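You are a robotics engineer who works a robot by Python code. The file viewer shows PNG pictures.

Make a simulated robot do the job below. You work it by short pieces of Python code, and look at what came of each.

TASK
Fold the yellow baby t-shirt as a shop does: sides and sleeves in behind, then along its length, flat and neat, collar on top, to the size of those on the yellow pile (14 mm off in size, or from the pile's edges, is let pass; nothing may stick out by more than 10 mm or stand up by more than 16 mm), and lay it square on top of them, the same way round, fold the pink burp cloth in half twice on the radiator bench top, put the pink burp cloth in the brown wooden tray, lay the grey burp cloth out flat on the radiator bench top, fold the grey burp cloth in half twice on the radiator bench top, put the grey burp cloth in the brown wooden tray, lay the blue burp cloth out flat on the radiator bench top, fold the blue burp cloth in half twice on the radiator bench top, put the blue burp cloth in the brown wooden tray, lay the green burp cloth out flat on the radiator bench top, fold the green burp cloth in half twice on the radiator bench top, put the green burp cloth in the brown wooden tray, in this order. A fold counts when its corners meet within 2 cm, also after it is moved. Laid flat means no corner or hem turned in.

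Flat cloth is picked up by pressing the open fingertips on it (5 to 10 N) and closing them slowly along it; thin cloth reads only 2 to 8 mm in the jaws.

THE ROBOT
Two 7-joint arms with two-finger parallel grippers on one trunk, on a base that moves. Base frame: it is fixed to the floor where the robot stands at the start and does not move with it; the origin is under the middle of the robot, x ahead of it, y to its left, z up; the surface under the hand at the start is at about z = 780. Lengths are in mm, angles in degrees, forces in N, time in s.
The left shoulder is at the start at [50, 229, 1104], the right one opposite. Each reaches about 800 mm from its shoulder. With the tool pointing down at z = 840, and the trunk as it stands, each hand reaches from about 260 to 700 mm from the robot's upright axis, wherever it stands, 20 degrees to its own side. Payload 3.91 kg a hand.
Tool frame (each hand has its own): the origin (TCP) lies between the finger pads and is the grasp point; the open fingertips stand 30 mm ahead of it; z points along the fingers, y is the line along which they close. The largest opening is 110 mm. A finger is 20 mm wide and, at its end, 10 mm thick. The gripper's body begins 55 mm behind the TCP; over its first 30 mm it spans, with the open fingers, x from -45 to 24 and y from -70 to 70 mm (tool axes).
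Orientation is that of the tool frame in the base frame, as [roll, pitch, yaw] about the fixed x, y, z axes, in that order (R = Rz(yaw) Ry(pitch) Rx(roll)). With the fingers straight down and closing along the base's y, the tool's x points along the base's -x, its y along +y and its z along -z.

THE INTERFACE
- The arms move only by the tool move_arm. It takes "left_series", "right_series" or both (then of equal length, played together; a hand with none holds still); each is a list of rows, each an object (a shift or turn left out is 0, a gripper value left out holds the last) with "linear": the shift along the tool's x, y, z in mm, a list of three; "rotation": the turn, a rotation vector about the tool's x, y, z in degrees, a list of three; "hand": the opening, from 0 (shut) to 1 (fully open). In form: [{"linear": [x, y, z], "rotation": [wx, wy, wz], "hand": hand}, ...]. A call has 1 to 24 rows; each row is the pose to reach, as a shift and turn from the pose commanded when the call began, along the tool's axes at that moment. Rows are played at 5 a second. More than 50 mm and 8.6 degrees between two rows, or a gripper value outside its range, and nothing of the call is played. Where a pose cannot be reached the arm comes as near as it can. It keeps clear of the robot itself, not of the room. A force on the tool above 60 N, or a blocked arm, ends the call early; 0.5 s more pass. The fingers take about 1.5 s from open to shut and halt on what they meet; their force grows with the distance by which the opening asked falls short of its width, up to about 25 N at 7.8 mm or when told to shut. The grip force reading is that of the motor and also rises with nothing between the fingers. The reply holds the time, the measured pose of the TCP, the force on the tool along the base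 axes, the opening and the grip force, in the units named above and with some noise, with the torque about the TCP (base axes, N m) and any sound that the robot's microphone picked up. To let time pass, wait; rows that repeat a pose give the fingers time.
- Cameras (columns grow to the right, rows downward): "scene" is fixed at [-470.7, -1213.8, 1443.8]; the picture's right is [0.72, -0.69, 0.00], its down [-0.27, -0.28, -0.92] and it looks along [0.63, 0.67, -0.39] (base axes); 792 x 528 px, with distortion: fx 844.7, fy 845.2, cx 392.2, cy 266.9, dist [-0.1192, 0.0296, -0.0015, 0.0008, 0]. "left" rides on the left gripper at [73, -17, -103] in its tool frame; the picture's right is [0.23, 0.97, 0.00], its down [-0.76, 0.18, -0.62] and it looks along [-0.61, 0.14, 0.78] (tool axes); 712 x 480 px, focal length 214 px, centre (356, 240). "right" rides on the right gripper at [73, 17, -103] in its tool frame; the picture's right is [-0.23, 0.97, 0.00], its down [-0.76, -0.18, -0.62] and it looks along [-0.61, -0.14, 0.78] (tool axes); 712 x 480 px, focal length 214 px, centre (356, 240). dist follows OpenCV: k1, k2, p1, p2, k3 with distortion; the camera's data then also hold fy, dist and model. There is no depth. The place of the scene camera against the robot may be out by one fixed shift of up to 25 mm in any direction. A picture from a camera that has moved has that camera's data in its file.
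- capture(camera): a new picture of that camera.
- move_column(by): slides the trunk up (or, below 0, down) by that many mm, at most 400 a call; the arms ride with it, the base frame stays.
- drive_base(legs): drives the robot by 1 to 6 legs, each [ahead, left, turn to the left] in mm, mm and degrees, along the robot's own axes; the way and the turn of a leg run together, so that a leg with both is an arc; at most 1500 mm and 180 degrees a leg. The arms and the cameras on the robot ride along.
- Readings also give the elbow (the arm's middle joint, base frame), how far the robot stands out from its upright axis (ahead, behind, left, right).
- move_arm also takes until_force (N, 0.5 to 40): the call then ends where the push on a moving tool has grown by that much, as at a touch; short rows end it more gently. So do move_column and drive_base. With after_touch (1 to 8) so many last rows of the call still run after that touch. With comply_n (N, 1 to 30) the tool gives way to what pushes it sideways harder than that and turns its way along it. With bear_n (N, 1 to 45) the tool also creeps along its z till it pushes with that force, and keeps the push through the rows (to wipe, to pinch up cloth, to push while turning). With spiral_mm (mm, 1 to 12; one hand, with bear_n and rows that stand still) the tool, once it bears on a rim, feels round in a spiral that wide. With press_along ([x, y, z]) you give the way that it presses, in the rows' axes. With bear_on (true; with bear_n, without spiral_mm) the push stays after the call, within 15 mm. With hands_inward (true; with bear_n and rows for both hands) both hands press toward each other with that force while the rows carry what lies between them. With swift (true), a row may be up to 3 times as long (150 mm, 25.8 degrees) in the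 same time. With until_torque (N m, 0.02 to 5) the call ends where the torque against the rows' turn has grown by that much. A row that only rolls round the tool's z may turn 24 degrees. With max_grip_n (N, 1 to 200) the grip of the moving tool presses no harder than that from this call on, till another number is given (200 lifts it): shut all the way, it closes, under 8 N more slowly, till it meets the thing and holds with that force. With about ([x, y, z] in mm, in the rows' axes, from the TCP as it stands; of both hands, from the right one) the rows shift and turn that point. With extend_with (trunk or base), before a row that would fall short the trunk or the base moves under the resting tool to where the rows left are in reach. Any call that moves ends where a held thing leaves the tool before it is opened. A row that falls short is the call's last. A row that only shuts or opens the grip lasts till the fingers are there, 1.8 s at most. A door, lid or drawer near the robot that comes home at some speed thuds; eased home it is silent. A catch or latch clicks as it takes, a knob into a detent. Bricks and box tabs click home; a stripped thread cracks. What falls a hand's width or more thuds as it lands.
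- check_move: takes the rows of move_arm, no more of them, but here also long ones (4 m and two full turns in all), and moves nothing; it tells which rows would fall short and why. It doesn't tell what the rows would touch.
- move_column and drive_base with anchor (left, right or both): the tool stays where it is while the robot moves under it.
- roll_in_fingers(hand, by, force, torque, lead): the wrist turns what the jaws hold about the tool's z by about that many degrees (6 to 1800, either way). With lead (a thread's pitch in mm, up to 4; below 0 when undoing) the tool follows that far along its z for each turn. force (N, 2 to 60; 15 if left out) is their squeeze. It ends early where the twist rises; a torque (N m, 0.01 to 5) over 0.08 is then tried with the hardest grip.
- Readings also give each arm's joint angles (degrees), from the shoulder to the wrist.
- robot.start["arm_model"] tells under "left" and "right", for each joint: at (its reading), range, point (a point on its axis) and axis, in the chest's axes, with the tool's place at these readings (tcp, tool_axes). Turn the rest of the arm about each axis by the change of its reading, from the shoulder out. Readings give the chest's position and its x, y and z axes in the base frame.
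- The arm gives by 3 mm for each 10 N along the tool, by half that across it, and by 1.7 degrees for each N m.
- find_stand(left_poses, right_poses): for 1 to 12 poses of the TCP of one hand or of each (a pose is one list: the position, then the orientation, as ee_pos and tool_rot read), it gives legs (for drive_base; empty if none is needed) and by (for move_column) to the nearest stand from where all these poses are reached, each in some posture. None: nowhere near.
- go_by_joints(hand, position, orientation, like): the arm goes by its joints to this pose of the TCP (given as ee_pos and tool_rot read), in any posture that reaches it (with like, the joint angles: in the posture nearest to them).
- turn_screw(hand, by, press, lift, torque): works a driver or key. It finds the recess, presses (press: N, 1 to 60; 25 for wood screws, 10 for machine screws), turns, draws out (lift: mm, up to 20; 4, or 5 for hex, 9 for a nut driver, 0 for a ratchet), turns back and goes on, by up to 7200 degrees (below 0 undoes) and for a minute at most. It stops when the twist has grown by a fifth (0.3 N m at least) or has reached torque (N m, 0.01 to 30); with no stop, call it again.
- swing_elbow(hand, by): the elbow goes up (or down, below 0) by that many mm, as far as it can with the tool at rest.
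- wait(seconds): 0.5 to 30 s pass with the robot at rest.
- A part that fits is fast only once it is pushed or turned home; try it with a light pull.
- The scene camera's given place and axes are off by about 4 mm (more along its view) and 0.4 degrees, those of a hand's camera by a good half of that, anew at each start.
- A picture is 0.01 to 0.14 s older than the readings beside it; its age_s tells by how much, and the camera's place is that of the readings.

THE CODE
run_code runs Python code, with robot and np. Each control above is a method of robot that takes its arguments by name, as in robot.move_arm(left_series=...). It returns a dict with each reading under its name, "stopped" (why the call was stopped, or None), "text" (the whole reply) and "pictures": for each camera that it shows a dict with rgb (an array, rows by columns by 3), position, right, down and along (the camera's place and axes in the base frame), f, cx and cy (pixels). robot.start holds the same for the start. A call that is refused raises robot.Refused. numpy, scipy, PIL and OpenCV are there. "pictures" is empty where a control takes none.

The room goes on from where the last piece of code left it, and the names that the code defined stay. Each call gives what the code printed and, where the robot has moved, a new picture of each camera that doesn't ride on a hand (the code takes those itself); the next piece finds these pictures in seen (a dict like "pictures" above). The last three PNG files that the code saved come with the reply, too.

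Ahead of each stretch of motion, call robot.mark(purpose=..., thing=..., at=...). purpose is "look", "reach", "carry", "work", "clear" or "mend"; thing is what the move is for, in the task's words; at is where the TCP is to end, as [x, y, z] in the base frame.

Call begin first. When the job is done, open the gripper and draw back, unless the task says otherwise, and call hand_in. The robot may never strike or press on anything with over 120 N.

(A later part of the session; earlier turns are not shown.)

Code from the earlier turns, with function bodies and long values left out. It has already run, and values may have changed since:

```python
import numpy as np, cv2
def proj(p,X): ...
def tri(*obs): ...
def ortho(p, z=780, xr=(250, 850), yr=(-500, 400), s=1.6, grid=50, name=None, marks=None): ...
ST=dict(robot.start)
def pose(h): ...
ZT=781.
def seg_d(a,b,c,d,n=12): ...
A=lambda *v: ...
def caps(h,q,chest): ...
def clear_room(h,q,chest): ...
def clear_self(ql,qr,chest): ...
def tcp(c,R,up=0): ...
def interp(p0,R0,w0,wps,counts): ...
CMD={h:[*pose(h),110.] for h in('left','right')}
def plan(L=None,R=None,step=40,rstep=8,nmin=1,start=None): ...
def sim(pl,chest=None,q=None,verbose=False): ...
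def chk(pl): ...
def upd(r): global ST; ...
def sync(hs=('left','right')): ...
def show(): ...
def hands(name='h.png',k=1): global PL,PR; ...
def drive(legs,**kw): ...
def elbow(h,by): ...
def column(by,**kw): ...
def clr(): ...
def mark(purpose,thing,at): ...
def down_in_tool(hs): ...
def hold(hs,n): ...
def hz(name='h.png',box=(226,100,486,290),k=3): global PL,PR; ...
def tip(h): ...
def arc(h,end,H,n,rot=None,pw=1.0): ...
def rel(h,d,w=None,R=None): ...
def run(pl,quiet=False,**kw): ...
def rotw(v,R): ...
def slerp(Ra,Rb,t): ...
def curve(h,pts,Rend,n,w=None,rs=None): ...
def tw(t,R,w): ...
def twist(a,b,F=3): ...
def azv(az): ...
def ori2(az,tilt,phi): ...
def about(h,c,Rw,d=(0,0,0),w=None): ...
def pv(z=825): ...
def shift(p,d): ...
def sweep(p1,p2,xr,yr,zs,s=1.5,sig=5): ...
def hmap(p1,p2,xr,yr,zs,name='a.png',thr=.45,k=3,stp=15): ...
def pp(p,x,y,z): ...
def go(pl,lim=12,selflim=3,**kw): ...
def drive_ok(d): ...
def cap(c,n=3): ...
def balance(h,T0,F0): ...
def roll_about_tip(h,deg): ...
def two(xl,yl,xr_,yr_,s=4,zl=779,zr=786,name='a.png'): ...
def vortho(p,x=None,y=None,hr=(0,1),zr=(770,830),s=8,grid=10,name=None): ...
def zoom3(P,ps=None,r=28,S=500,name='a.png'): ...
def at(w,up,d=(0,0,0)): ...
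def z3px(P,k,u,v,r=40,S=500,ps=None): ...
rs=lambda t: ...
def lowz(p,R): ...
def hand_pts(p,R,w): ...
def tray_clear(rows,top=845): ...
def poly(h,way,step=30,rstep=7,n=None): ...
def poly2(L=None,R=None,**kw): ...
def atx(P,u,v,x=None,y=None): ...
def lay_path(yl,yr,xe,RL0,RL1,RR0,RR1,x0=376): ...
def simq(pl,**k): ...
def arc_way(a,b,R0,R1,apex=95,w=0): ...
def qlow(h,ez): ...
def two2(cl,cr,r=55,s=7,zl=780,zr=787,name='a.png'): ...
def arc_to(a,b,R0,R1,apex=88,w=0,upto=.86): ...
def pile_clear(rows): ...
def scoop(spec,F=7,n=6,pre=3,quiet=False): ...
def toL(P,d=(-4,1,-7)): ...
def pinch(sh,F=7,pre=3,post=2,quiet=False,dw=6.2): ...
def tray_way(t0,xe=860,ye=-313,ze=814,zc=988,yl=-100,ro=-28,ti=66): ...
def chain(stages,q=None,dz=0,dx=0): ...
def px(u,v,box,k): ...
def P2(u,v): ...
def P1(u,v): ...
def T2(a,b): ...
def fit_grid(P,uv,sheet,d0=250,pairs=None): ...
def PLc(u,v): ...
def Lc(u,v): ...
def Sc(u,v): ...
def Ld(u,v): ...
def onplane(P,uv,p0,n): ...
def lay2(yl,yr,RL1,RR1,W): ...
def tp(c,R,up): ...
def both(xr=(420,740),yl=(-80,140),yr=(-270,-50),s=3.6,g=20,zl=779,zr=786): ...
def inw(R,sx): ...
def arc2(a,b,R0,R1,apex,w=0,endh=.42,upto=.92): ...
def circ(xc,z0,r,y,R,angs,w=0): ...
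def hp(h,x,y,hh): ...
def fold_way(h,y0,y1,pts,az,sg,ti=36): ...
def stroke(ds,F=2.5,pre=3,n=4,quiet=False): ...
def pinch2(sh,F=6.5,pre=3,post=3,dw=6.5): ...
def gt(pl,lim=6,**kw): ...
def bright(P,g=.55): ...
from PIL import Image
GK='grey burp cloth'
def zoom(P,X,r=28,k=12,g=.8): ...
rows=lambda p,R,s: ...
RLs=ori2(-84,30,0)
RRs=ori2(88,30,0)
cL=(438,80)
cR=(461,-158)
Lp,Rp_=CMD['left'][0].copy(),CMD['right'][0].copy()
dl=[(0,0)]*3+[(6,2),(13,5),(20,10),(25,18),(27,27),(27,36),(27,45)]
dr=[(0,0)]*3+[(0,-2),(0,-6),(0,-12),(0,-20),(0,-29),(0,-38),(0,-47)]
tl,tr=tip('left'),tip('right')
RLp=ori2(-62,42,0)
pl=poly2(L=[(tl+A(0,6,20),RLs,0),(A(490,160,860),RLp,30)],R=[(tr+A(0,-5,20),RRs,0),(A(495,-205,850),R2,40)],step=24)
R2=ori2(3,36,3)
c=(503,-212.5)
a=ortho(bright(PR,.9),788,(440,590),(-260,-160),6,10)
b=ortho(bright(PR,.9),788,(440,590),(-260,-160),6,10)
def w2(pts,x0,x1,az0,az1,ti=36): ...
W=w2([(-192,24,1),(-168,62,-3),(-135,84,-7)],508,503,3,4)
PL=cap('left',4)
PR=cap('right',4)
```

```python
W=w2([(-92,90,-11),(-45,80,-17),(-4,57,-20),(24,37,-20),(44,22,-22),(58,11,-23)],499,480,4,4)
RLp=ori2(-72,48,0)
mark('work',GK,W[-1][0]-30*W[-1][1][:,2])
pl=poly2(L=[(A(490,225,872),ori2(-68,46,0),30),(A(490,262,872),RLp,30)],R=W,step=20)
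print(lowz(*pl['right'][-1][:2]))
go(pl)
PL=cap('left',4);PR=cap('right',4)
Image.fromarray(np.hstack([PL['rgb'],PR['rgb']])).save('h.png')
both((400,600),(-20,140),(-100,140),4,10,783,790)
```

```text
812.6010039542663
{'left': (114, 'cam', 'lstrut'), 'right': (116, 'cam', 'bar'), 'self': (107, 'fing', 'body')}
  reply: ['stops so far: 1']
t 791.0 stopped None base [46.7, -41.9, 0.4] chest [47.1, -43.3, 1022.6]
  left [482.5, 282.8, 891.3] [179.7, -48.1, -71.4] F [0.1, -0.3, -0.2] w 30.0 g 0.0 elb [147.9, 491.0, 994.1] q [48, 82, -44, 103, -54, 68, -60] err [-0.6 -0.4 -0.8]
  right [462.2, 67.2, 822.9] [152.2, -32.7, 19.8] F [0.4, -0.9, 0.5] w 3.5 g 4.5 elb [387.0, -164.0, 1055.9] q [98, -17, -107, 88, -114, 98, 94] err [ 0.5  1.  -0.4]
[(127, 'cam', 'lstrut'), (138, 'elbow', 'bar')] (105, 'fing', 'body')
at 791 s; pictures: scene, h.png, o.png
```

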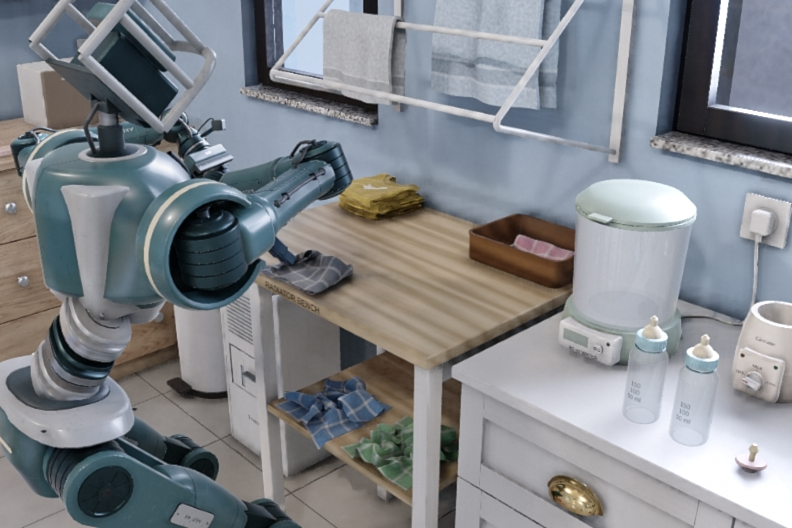

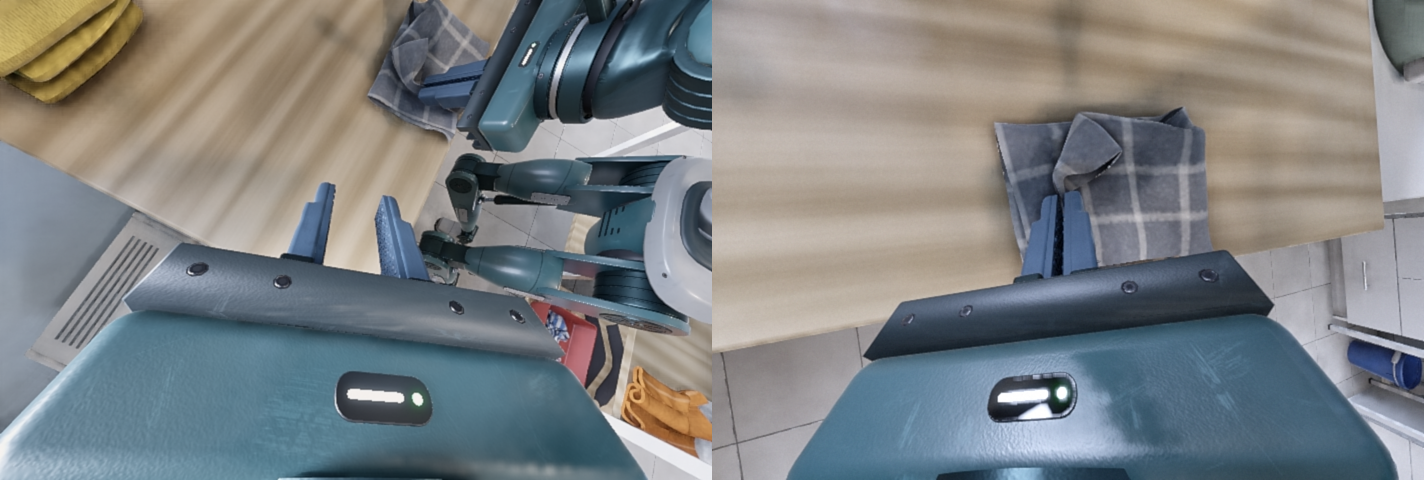

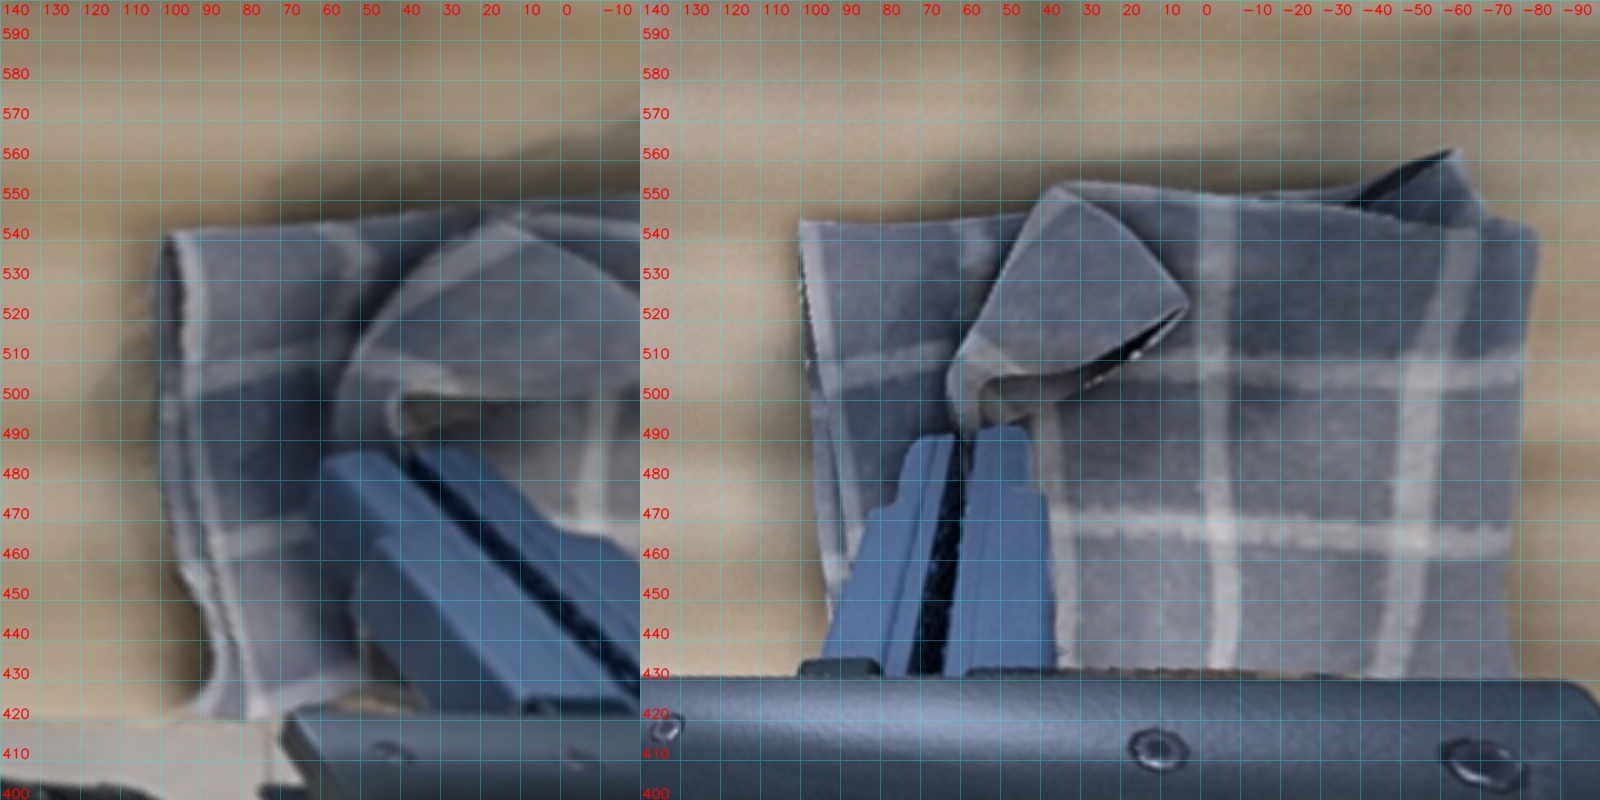

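```python
p,R,w=CMD['right'];yv=R[:,1]*np.sign(R[1,1])
p1=p+A(-1,13,0)
rows=[(p+A(0,7,0),R,0),(p1,R,0),(p1+5*yv+A(0,0,4),R,13),(p1+11*yv+A(0,0,8),R,26),(p1+16*yv+A(0,0,12),R,38)]
mark('clear',GK,A(490,95,850)-30*R[:,2])
sv=list(CMD['right']);CMD['right']=list(rows[-1]);t=tip('right')
rows+=poly('right',[(t+A(0,10,10),ori2(4,35,-18),40),(A(488,85,848),ori2(4,34,-6),50)],step=16);CMD['right']=sv
go({'right':rows})
PL=cap('left',4);PR=cap('right',4)
Image.fromarray(np.hstack([PL['rgb'],PR['rgb']])).save('h.png')
both((400,600),(-20,140),(-100,140),4,10,783,790)
```

```text
{'right': (124, 'elbow', 'bar'), 'self': (77, 'fing', 'body')}
  reply: ['stops so far: 1']
t 793.2 stopped None base [46.7, -41.9, 0.4] chest [47.1, -43.0, 1022.6]
  left [482.4, 282.7, 891.1] [179.7, -48.1, -71.4] F [0.0, -0.6, -0.4] w 30.0 g 0.1 elb [147.9, 491.0, 994.1] q [48, 82, -44, 103, -54, 68, -60] err [-0.7 -0.5 -1. ]
  right [471.5, 87.8, 872.6] [172.6, -34.0, 8.2] F [0.1, -0.6, 0.0] w 50.2 g 0.1 elb [396.0, -200.2, 1068.9] q [99, -10, -97, 92, -114, 91, 96] err [ 0.4  1.4 -0.1]
[(127, 'cam', 'lstrut'), (124, 'elbow', 'bar')] (99, 'fing', 'body')
at 793 s; pictures: scene, h.png, o.png
```

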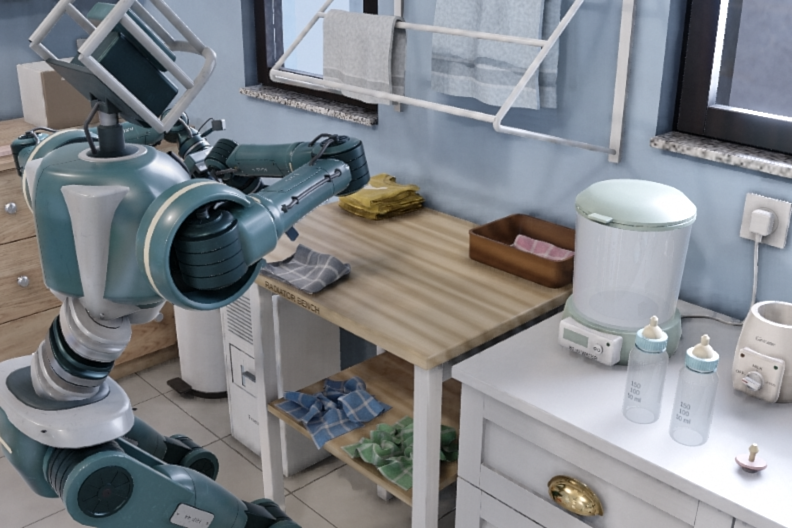

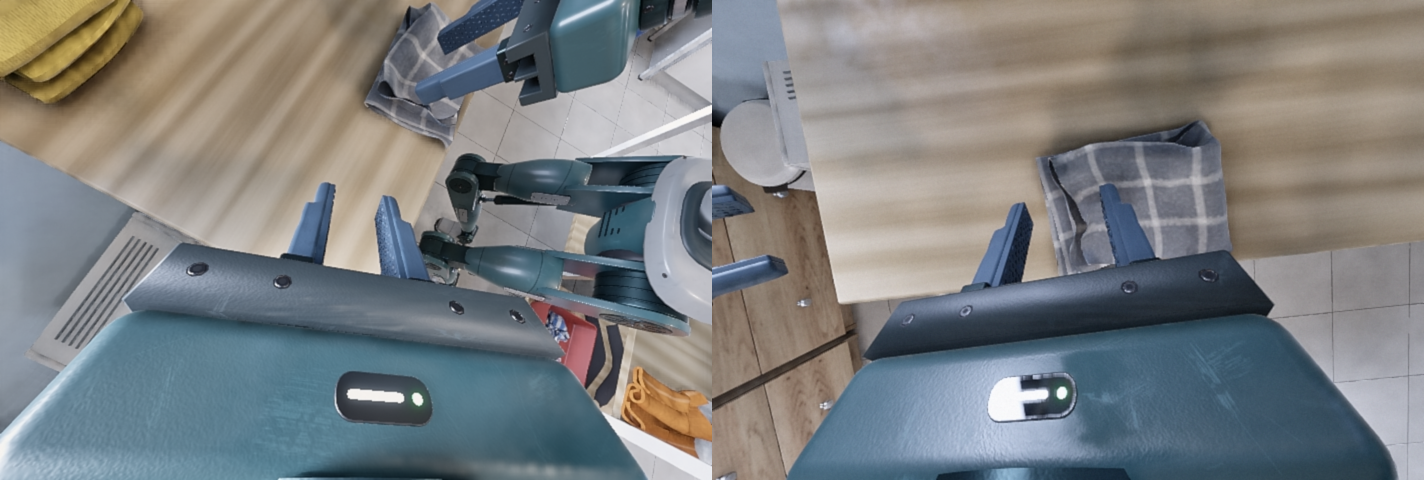

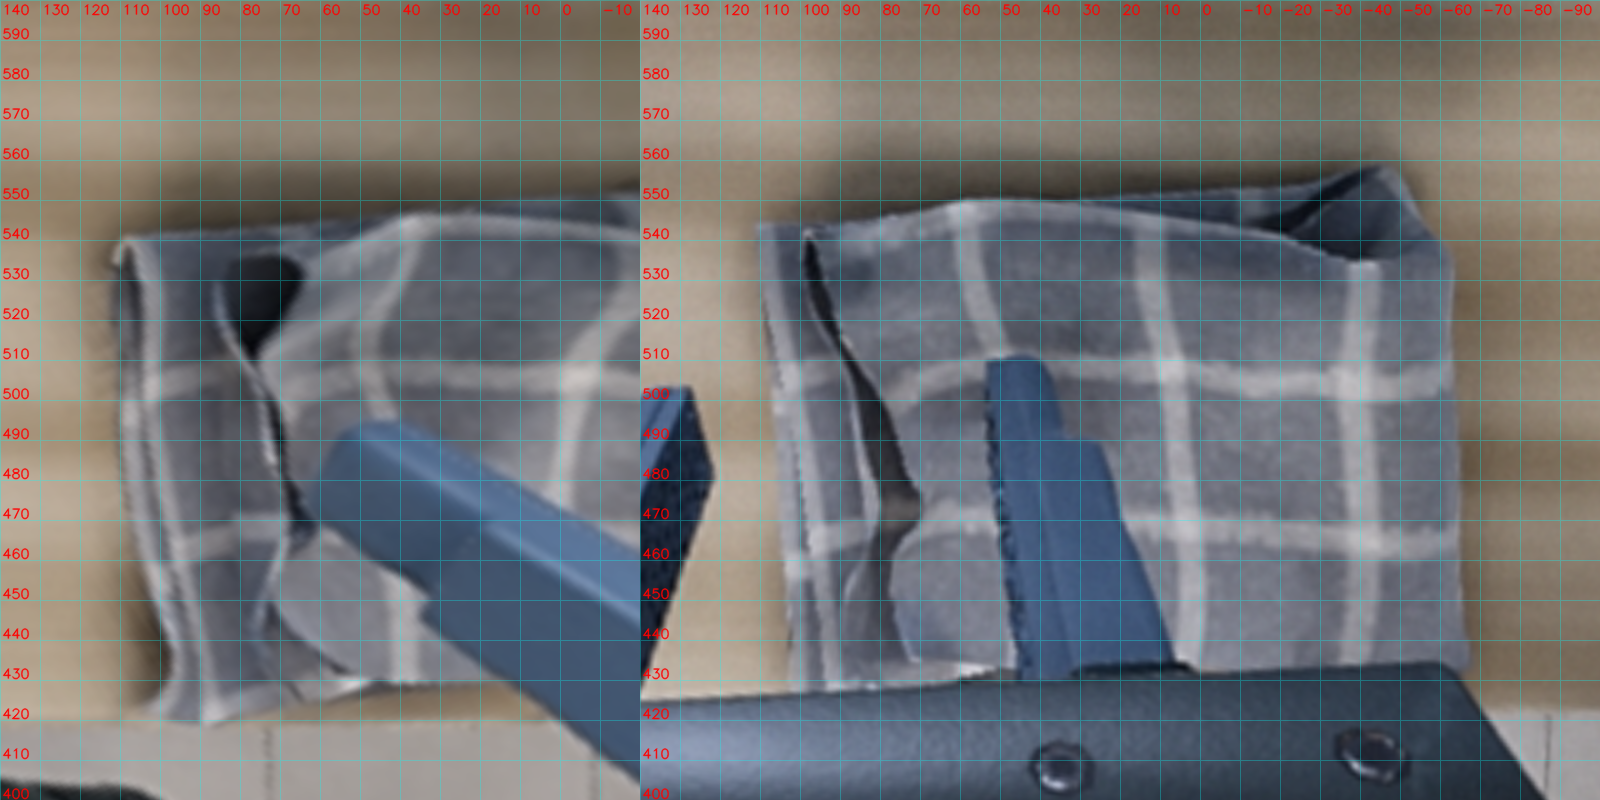

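```python
PL=cap('left',8);PR=cap('right',8);PS=cap('scene',6)
def tri2(a,b,za=783,zb=790):
    # ortho coords in left (plane za) and right (plane zb) pictures -> right frame
    ul,vl=proj(PL,A(a[0],a[1],za));ur,vr=proj(PR,A(b[0],b[1],zb))
    X,e=tri((PL,ul,vl),(toL(PR),ur,vr));return X,e
both((400,600),(-110,130),(-100,130),3.6,10,783,790)
print(PL['position'],PR['position'])
Image.fromarray(zoom(PS,(480,20,790),60,10)).save('s.png')
```

```text
[ 489.4125   316.6685  1013.92825] [474.17072  82.02016 999.92804]
at 793 s; pictures: o.png, s.png
```

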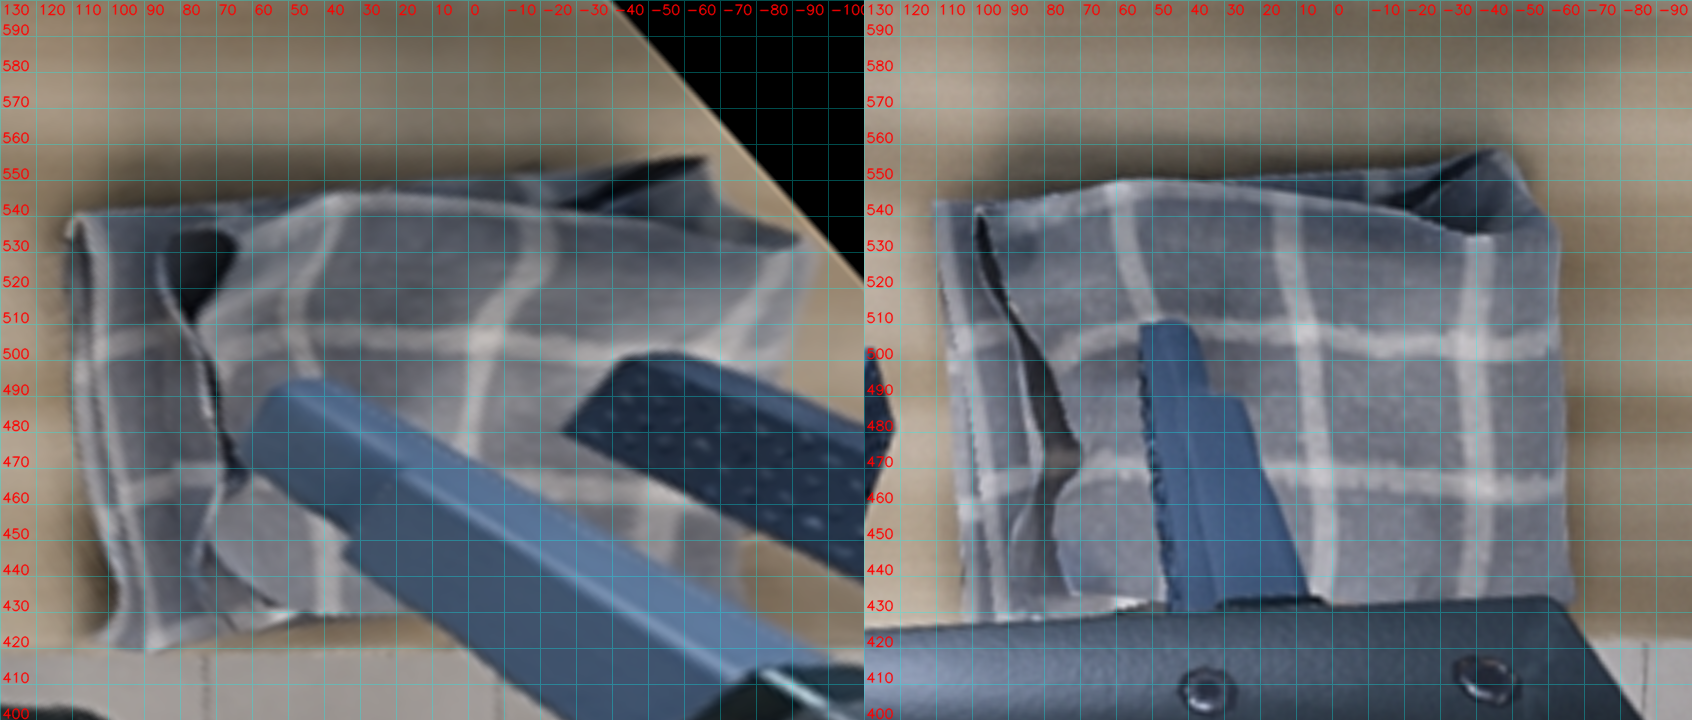

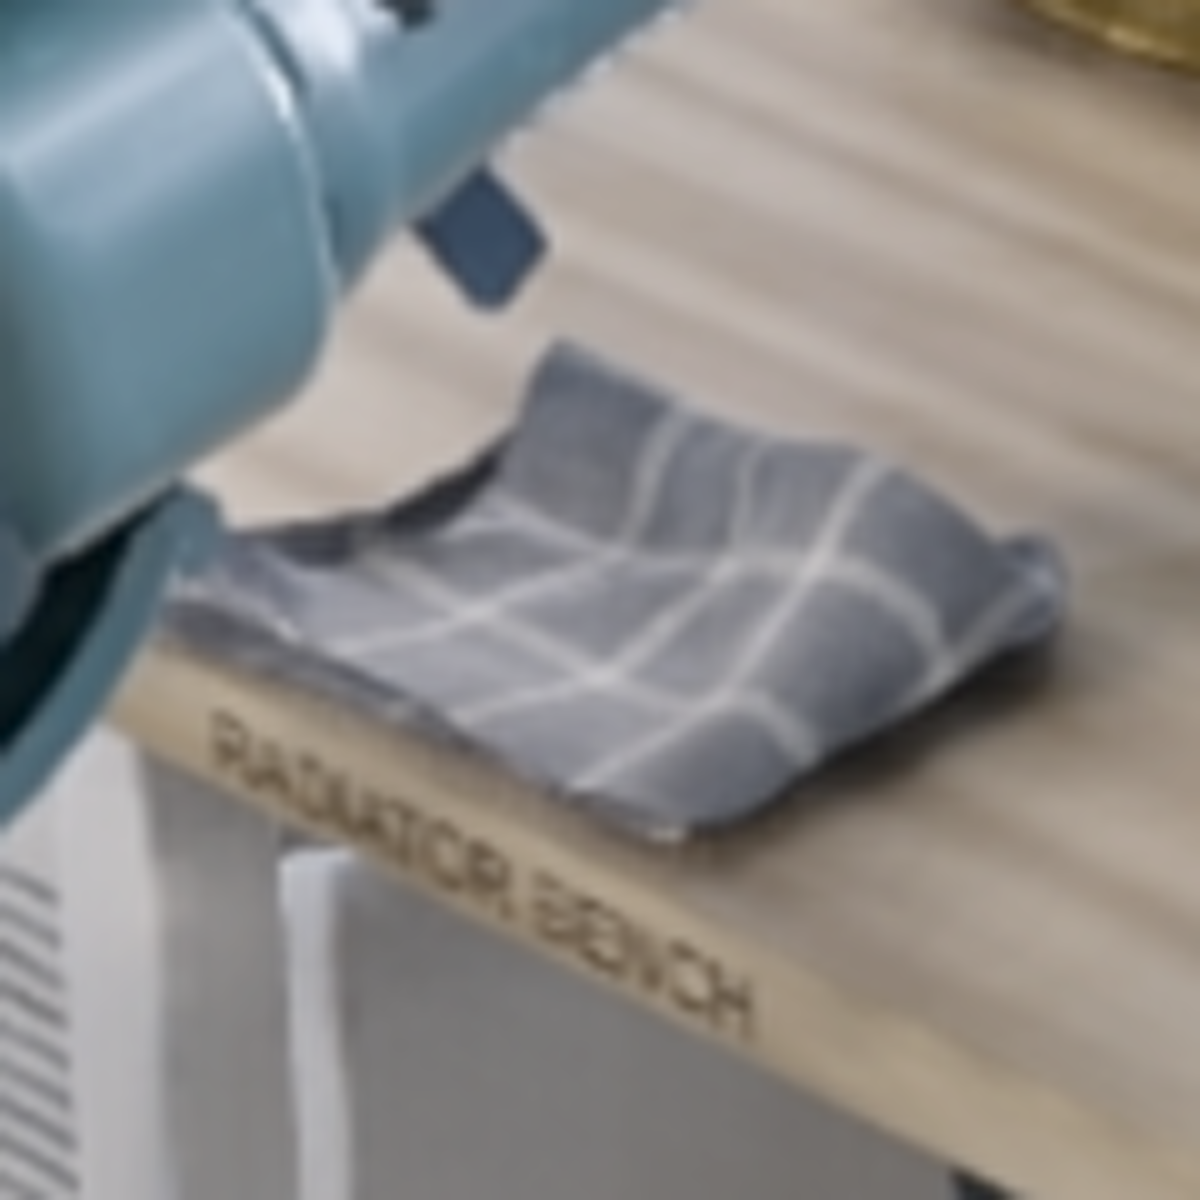

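```python
RLc=ori2(-4,25,0);RRa=ori2(68,40,0);cL=(446,77)
mark('mend',GK,tcp(cL,RLc,4))
pl=poly2(L=[(A(478,200,868),ori2(-48,40,0),32),(A(458,110,845),ori2(-14,28,0),34),(tp(cL,RLc,30),RLc,34)],R=[(A(478,10,858),ori2(30,36,-2),30),(A(462,-45,852),ori2(58,39,0),8),(A(455,-52,838),RRa,0)],step=26)
go(pl,selflim=15)
PL=cap('left',6);PR=cap('right',6)
both((400,570),(0,130),(-90,130),4.5,10,783,790);print(PL['position'],PR['position'])
```

```text
{'left': (122, 'cam', 'lstrut'), 'right': (115, 'elbow', 'bar'), 'self': (67, 'body', 'fing')}
  reply: ['stops so far: 1']
t 795.8 stopped None base [46.7, -41.9, 0.4] chest [47.1, -43.1, 1023.1]
  left [440.4, 77.1, 840.9] [-179.7, -25.2, -3.7] F [-0.1, 0.0, 0.1] w 33.0 g 0.0 elb [329.0, 367.0, 926.0] q [66, 39, -67, 132, -126, 104, 77] err [-0.2 -0.3 -0.7]
  right [448.7, -69.2, 859.7] [179.7, -40.3, 68.1] F [-0.6, -0.6, -0.6] w 0.0 g 17.2 elb [333.9, -473.1, 1041.2] q [95, 44, -100, 125, -102, 44, 18] err [ 0.9  0.7 -1.3]
[(177, 'cam', 'bar'), (164, 'cam', 'bar')] (66, 'body', 'body')
[461.89025  91.901   965.89375] [462.44696 -86.47364 985.30128]
at 796 s; pictures: scene, o.png
```

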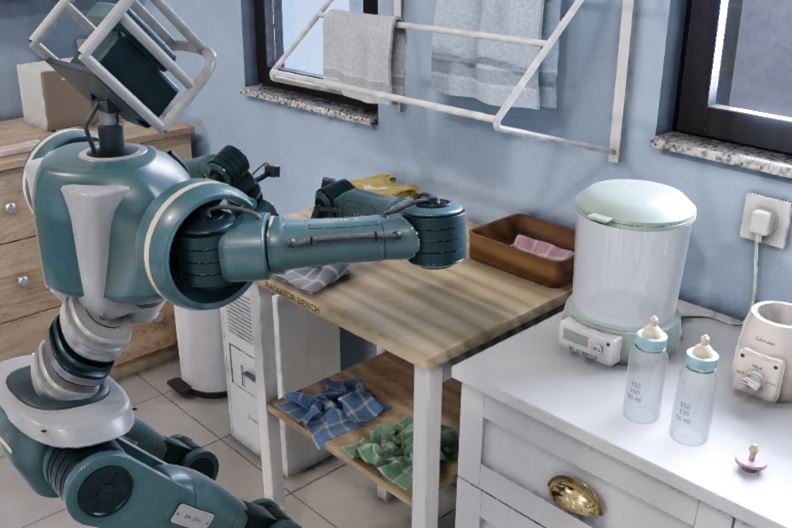

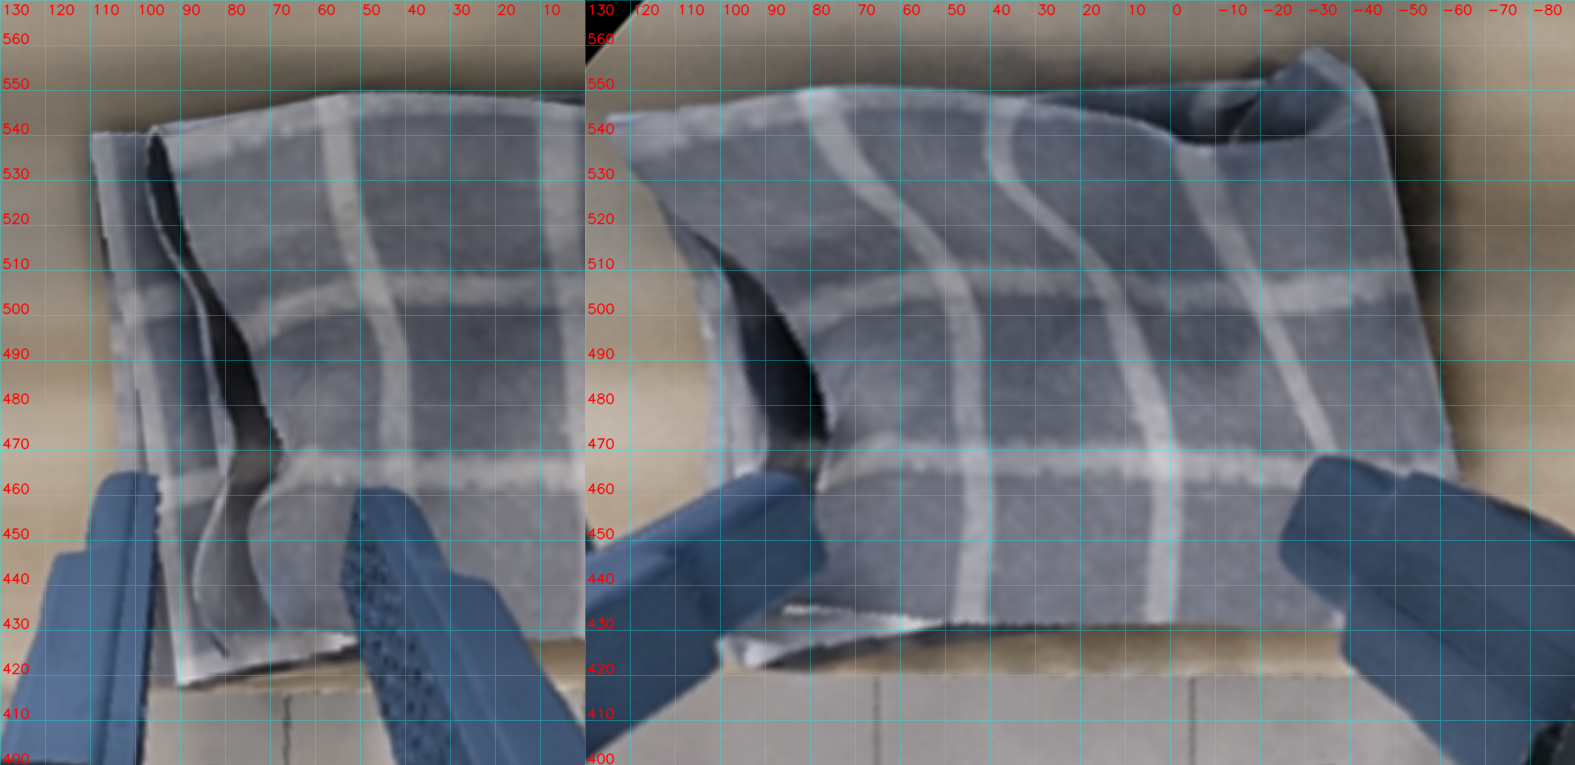

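```python
cL=(444,74.5)
mark('mend',GK,tcp(cL,RLc,2))
go({'left':poly('left',[(tp(cL,RLc,13),RLc,33),(tp(cL,RLc,4),RLc,33)],step=12)},selflim=15,quiet=True)
PL=cap('left',3);a=ortho(bright(PL,.9),783,(400,520),(20,130),6,10)
pinch2({'left':A(0,-13,0)},F=3,pre=3,post=3)
PL=cap('left',3);b=ortho(bright(PL,.9),783,(400,520),(20,130),6,10)
Image.fromarray(np.hstack([a,b])).save('o.png');print(tip('left'))
PR=cap('right',3);Image.fromarray(zoom(PR,tip('left')+A(0,0,7),70,6)).save('r.png')
```

```text
{'left': (185, 'cam', 'bar'), 'self': (56, 'body', 'fing')}
  reply: ['stops so far: 1']
  reply: ['stops so far: 1']
left contact z 781.8 w 
t 799.1 stopped None base [46.7, -41.9, 0.4] chest [47.0, -43.2, 1023.1]
  left [438.5, 61.3, 812.4] [179.9, -25.1, -3.7] F [-0.2, 0.8, 3.0] w 3.5 g 4.3 elb [330.0, 357.0, 908.9] q [63, 37, -71, 131, -131, 102, 78] err [0. 0. 0.]
  right [448.8, -69.3, 860.1] [179.6, -40.3, 68.1] F [-0.5, -0.5, -0.7] w 0.0 g 17.9 elb [334.0, -473.0, 1041.9] q [95, 44, -100, 125, -102, 44, 18] err [ 1.   0.6 -0.9]
[451.19605863  60.4265135  785.23297741]
at 799 s; pictures: scene, o.png, r.png
```

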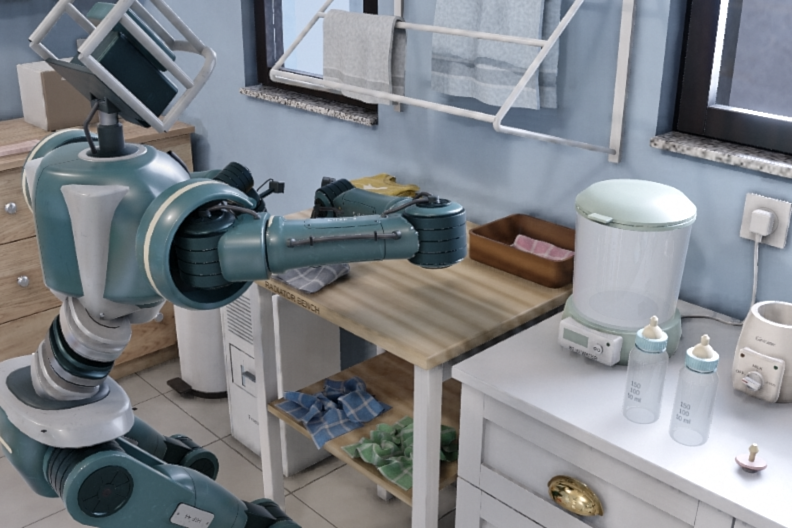

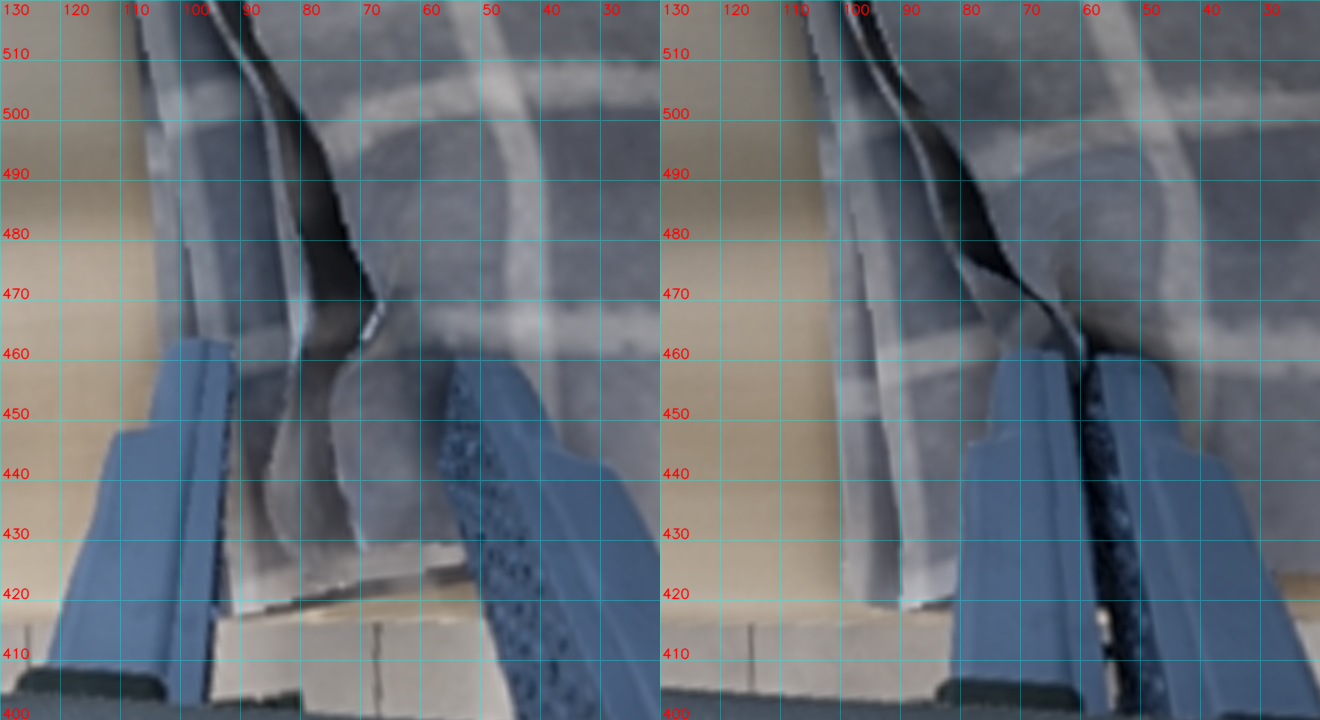

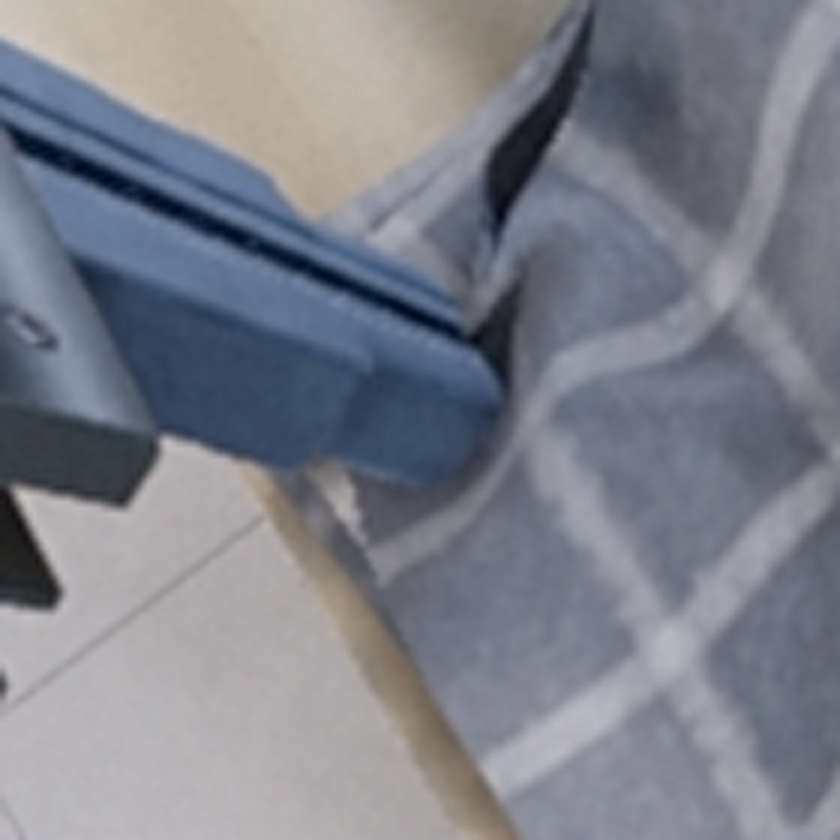

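```python
t=tip('left')
mark('mend',GK,t+A(-2,14,5)-30*RLc[:,2])
go({'left':poly('left',[(t+A(0,2,9),RLc,0),(t+A(-1,9,12),RLc,0),(t+A(-2,14,6),RLc,0)],step=7)},selflim=15)
PL=cap('left',4);PR=cap('right',4)
both((400,570),(0,130),(-90,130),4.5,10,783,790)
```

```text
{'left': (193, 'cam', 'bar'), 'self': (48, 'body', 'fing')}
  reply: ['stops so far: 1']
t 800.2 stopped None base [46.7, -41.9, 0.4] chest [47.1, -43.1, 1023.1]
  left [437.0, 75.2, 818.2] [179.8, -25.0, -4.1] F [-0.2, -0.4, 0.2] w 3.5 g 3.4 elb [322.0, 370.0, 914.1] q [63, 40, -69, 132, -129, 101, 77] err [ 0.5 -0.1 -0.2]
  right [449.0, -69.2, 860.1] [179.6, -40.3, 68.0] F [-0.6, -0.4, -0.7] w 0.0 g 17.5 elb [334.0, -473.0, 1041.9] q [95, 44, -100, 125, -102, 44, 18] err [ 1.2  0.7 -0.9]
[(199, 'cam', 'bar'), (164, 'cam', 'bar')] (58, 'body', 'fing')
at 800 s; pictures: scene, o.png
```

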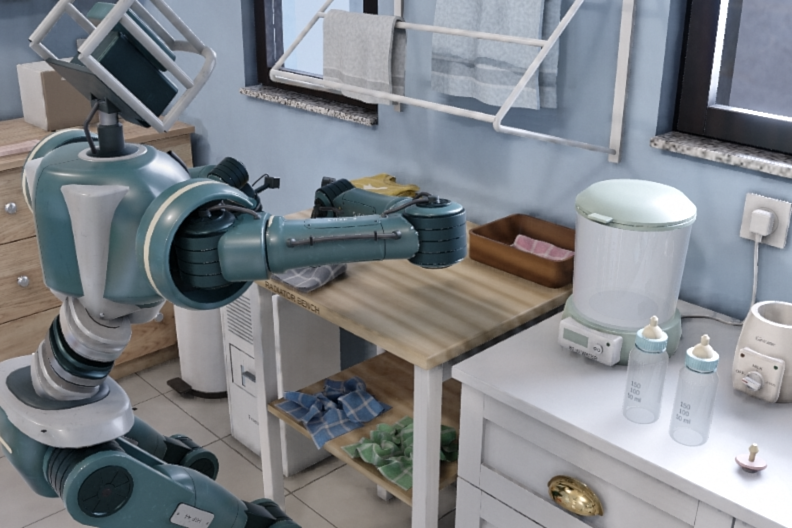

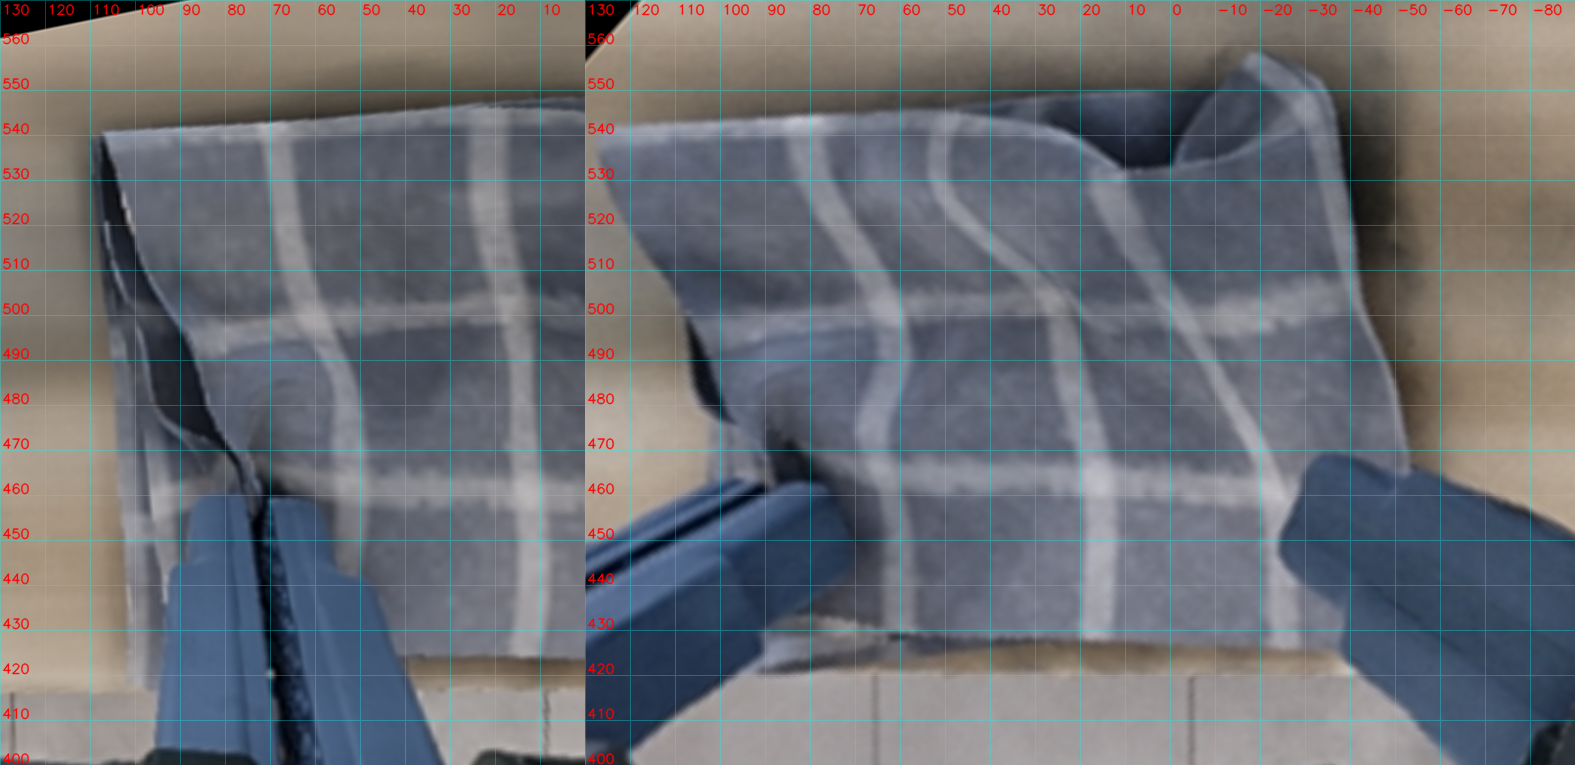

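```python
RRa=ori2(84,38,-0.8);cR=(486,-36)
mark('work',GK,tcp(cR,RRa,9))
go({'right':poly('right',[(tp((478,-42),RRa,48),slerp(CMD['right'][1],RRa,.8),60),(tp((486,-39),RRa,30),RRa,66),(tp(cR,RRa,13),RRa,66)],step=14)},selflim=15,quiet=True)
p,R,w=CMD['right'];run({'right':[(p,R,w)]*4},bear_n=5.5,press_along=down_in_tool(['right']),bear_on=True,quiet=True)
print('right contact',round(pose('right')[0][2]-tcp((0,0),RRa)[2]+ZT,1),ST['right_ft_force'])
PR=cap('right',3);a=ortho(bright(PR,.9),790,(400,570),(-90,130),4.2,10)
R1=ori2(-4,10,2.5)
mark('work',GK,tcp((431,128),R1,0))
rows=[]
for c,f,w,up in (((441,79),.3,13,4),((438,84),.7,24,3),((435,88),1,32,2),((434,88),1,32,2),((433,95),1,32,2),((432,103),1,32,2),((431,111),1,32,2),((431,119),1,32,2),((431,127),1,32,2)):
    R=slerp(RLc,R1,f);T=A(c[0],c[1],0)+A(6*(1-f),0,0);rows.append((tcp((c[0]-4*f,c[1]),R,up),R,w))
go({'left':rows},bear_n=1.8,press_along=[float(v) for v in RLc.T@A(0,0,-1)],selflim=15)
print('left contact',round(pose('left')[0][2]-tcp((0,0),R1)[2]+ZT,1),tip('left'))
PR=cap('right',3);b=ortho(bright(PR,.9),790,(400,570),(-90,130),4.2,10)
Image.fromarray(np.hstack([a,b])).save('o.png')
PL=cap('left',3);ortho(bright(PL,.9),783,(400,520),(20,160),7,10,'l.png');
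```

```text
{'right': (127, 'wrist', 'bar'), 'self': (56, 'body', 'fing')}
  reply: ['stops so far: 1']
  reply: ['stops so far: 1']
right contact 787.9 [-0.7, -1.6, 6.9]
{'left': (173, 'wrist', 'bar'), 'self': (66, 'body', 'body')}
  reply: ['stops so far: 1']
t 805.5 stopped None base [46.7, -41.9, 0.4] chest [46.6, -43.2, 1024.1]
  left [429.9, 124.9, 813.6] [-177.5, -10.2, -4.7] F [0.0, -0.1, 0.4] w 32.0 g 0.1 elb [303.9, 396.2, 927.0] q [63, 46, -65, 127, -113, 104, 68] err [0. 0. 0.]
  right [485.0, -47.5, 816.4] [179.3, -38.1, 84.5] F [-0.5, -1.2, 5.4] w 65.8 g 0.1 elb [360.0, -439.1, 1014.9] q [89, 36, -99, 107, -84, 44, -18] err [ 0.   0.  -0.1]
[(176, 'wrist', 'bar'), (149, 'wrist', 'bar')] (106, 'body', 'body')
left contact 782.7 [435.29686205 125.76929389 784.10223385]
at 806 s; pictures: scene, o.png, l.png
```

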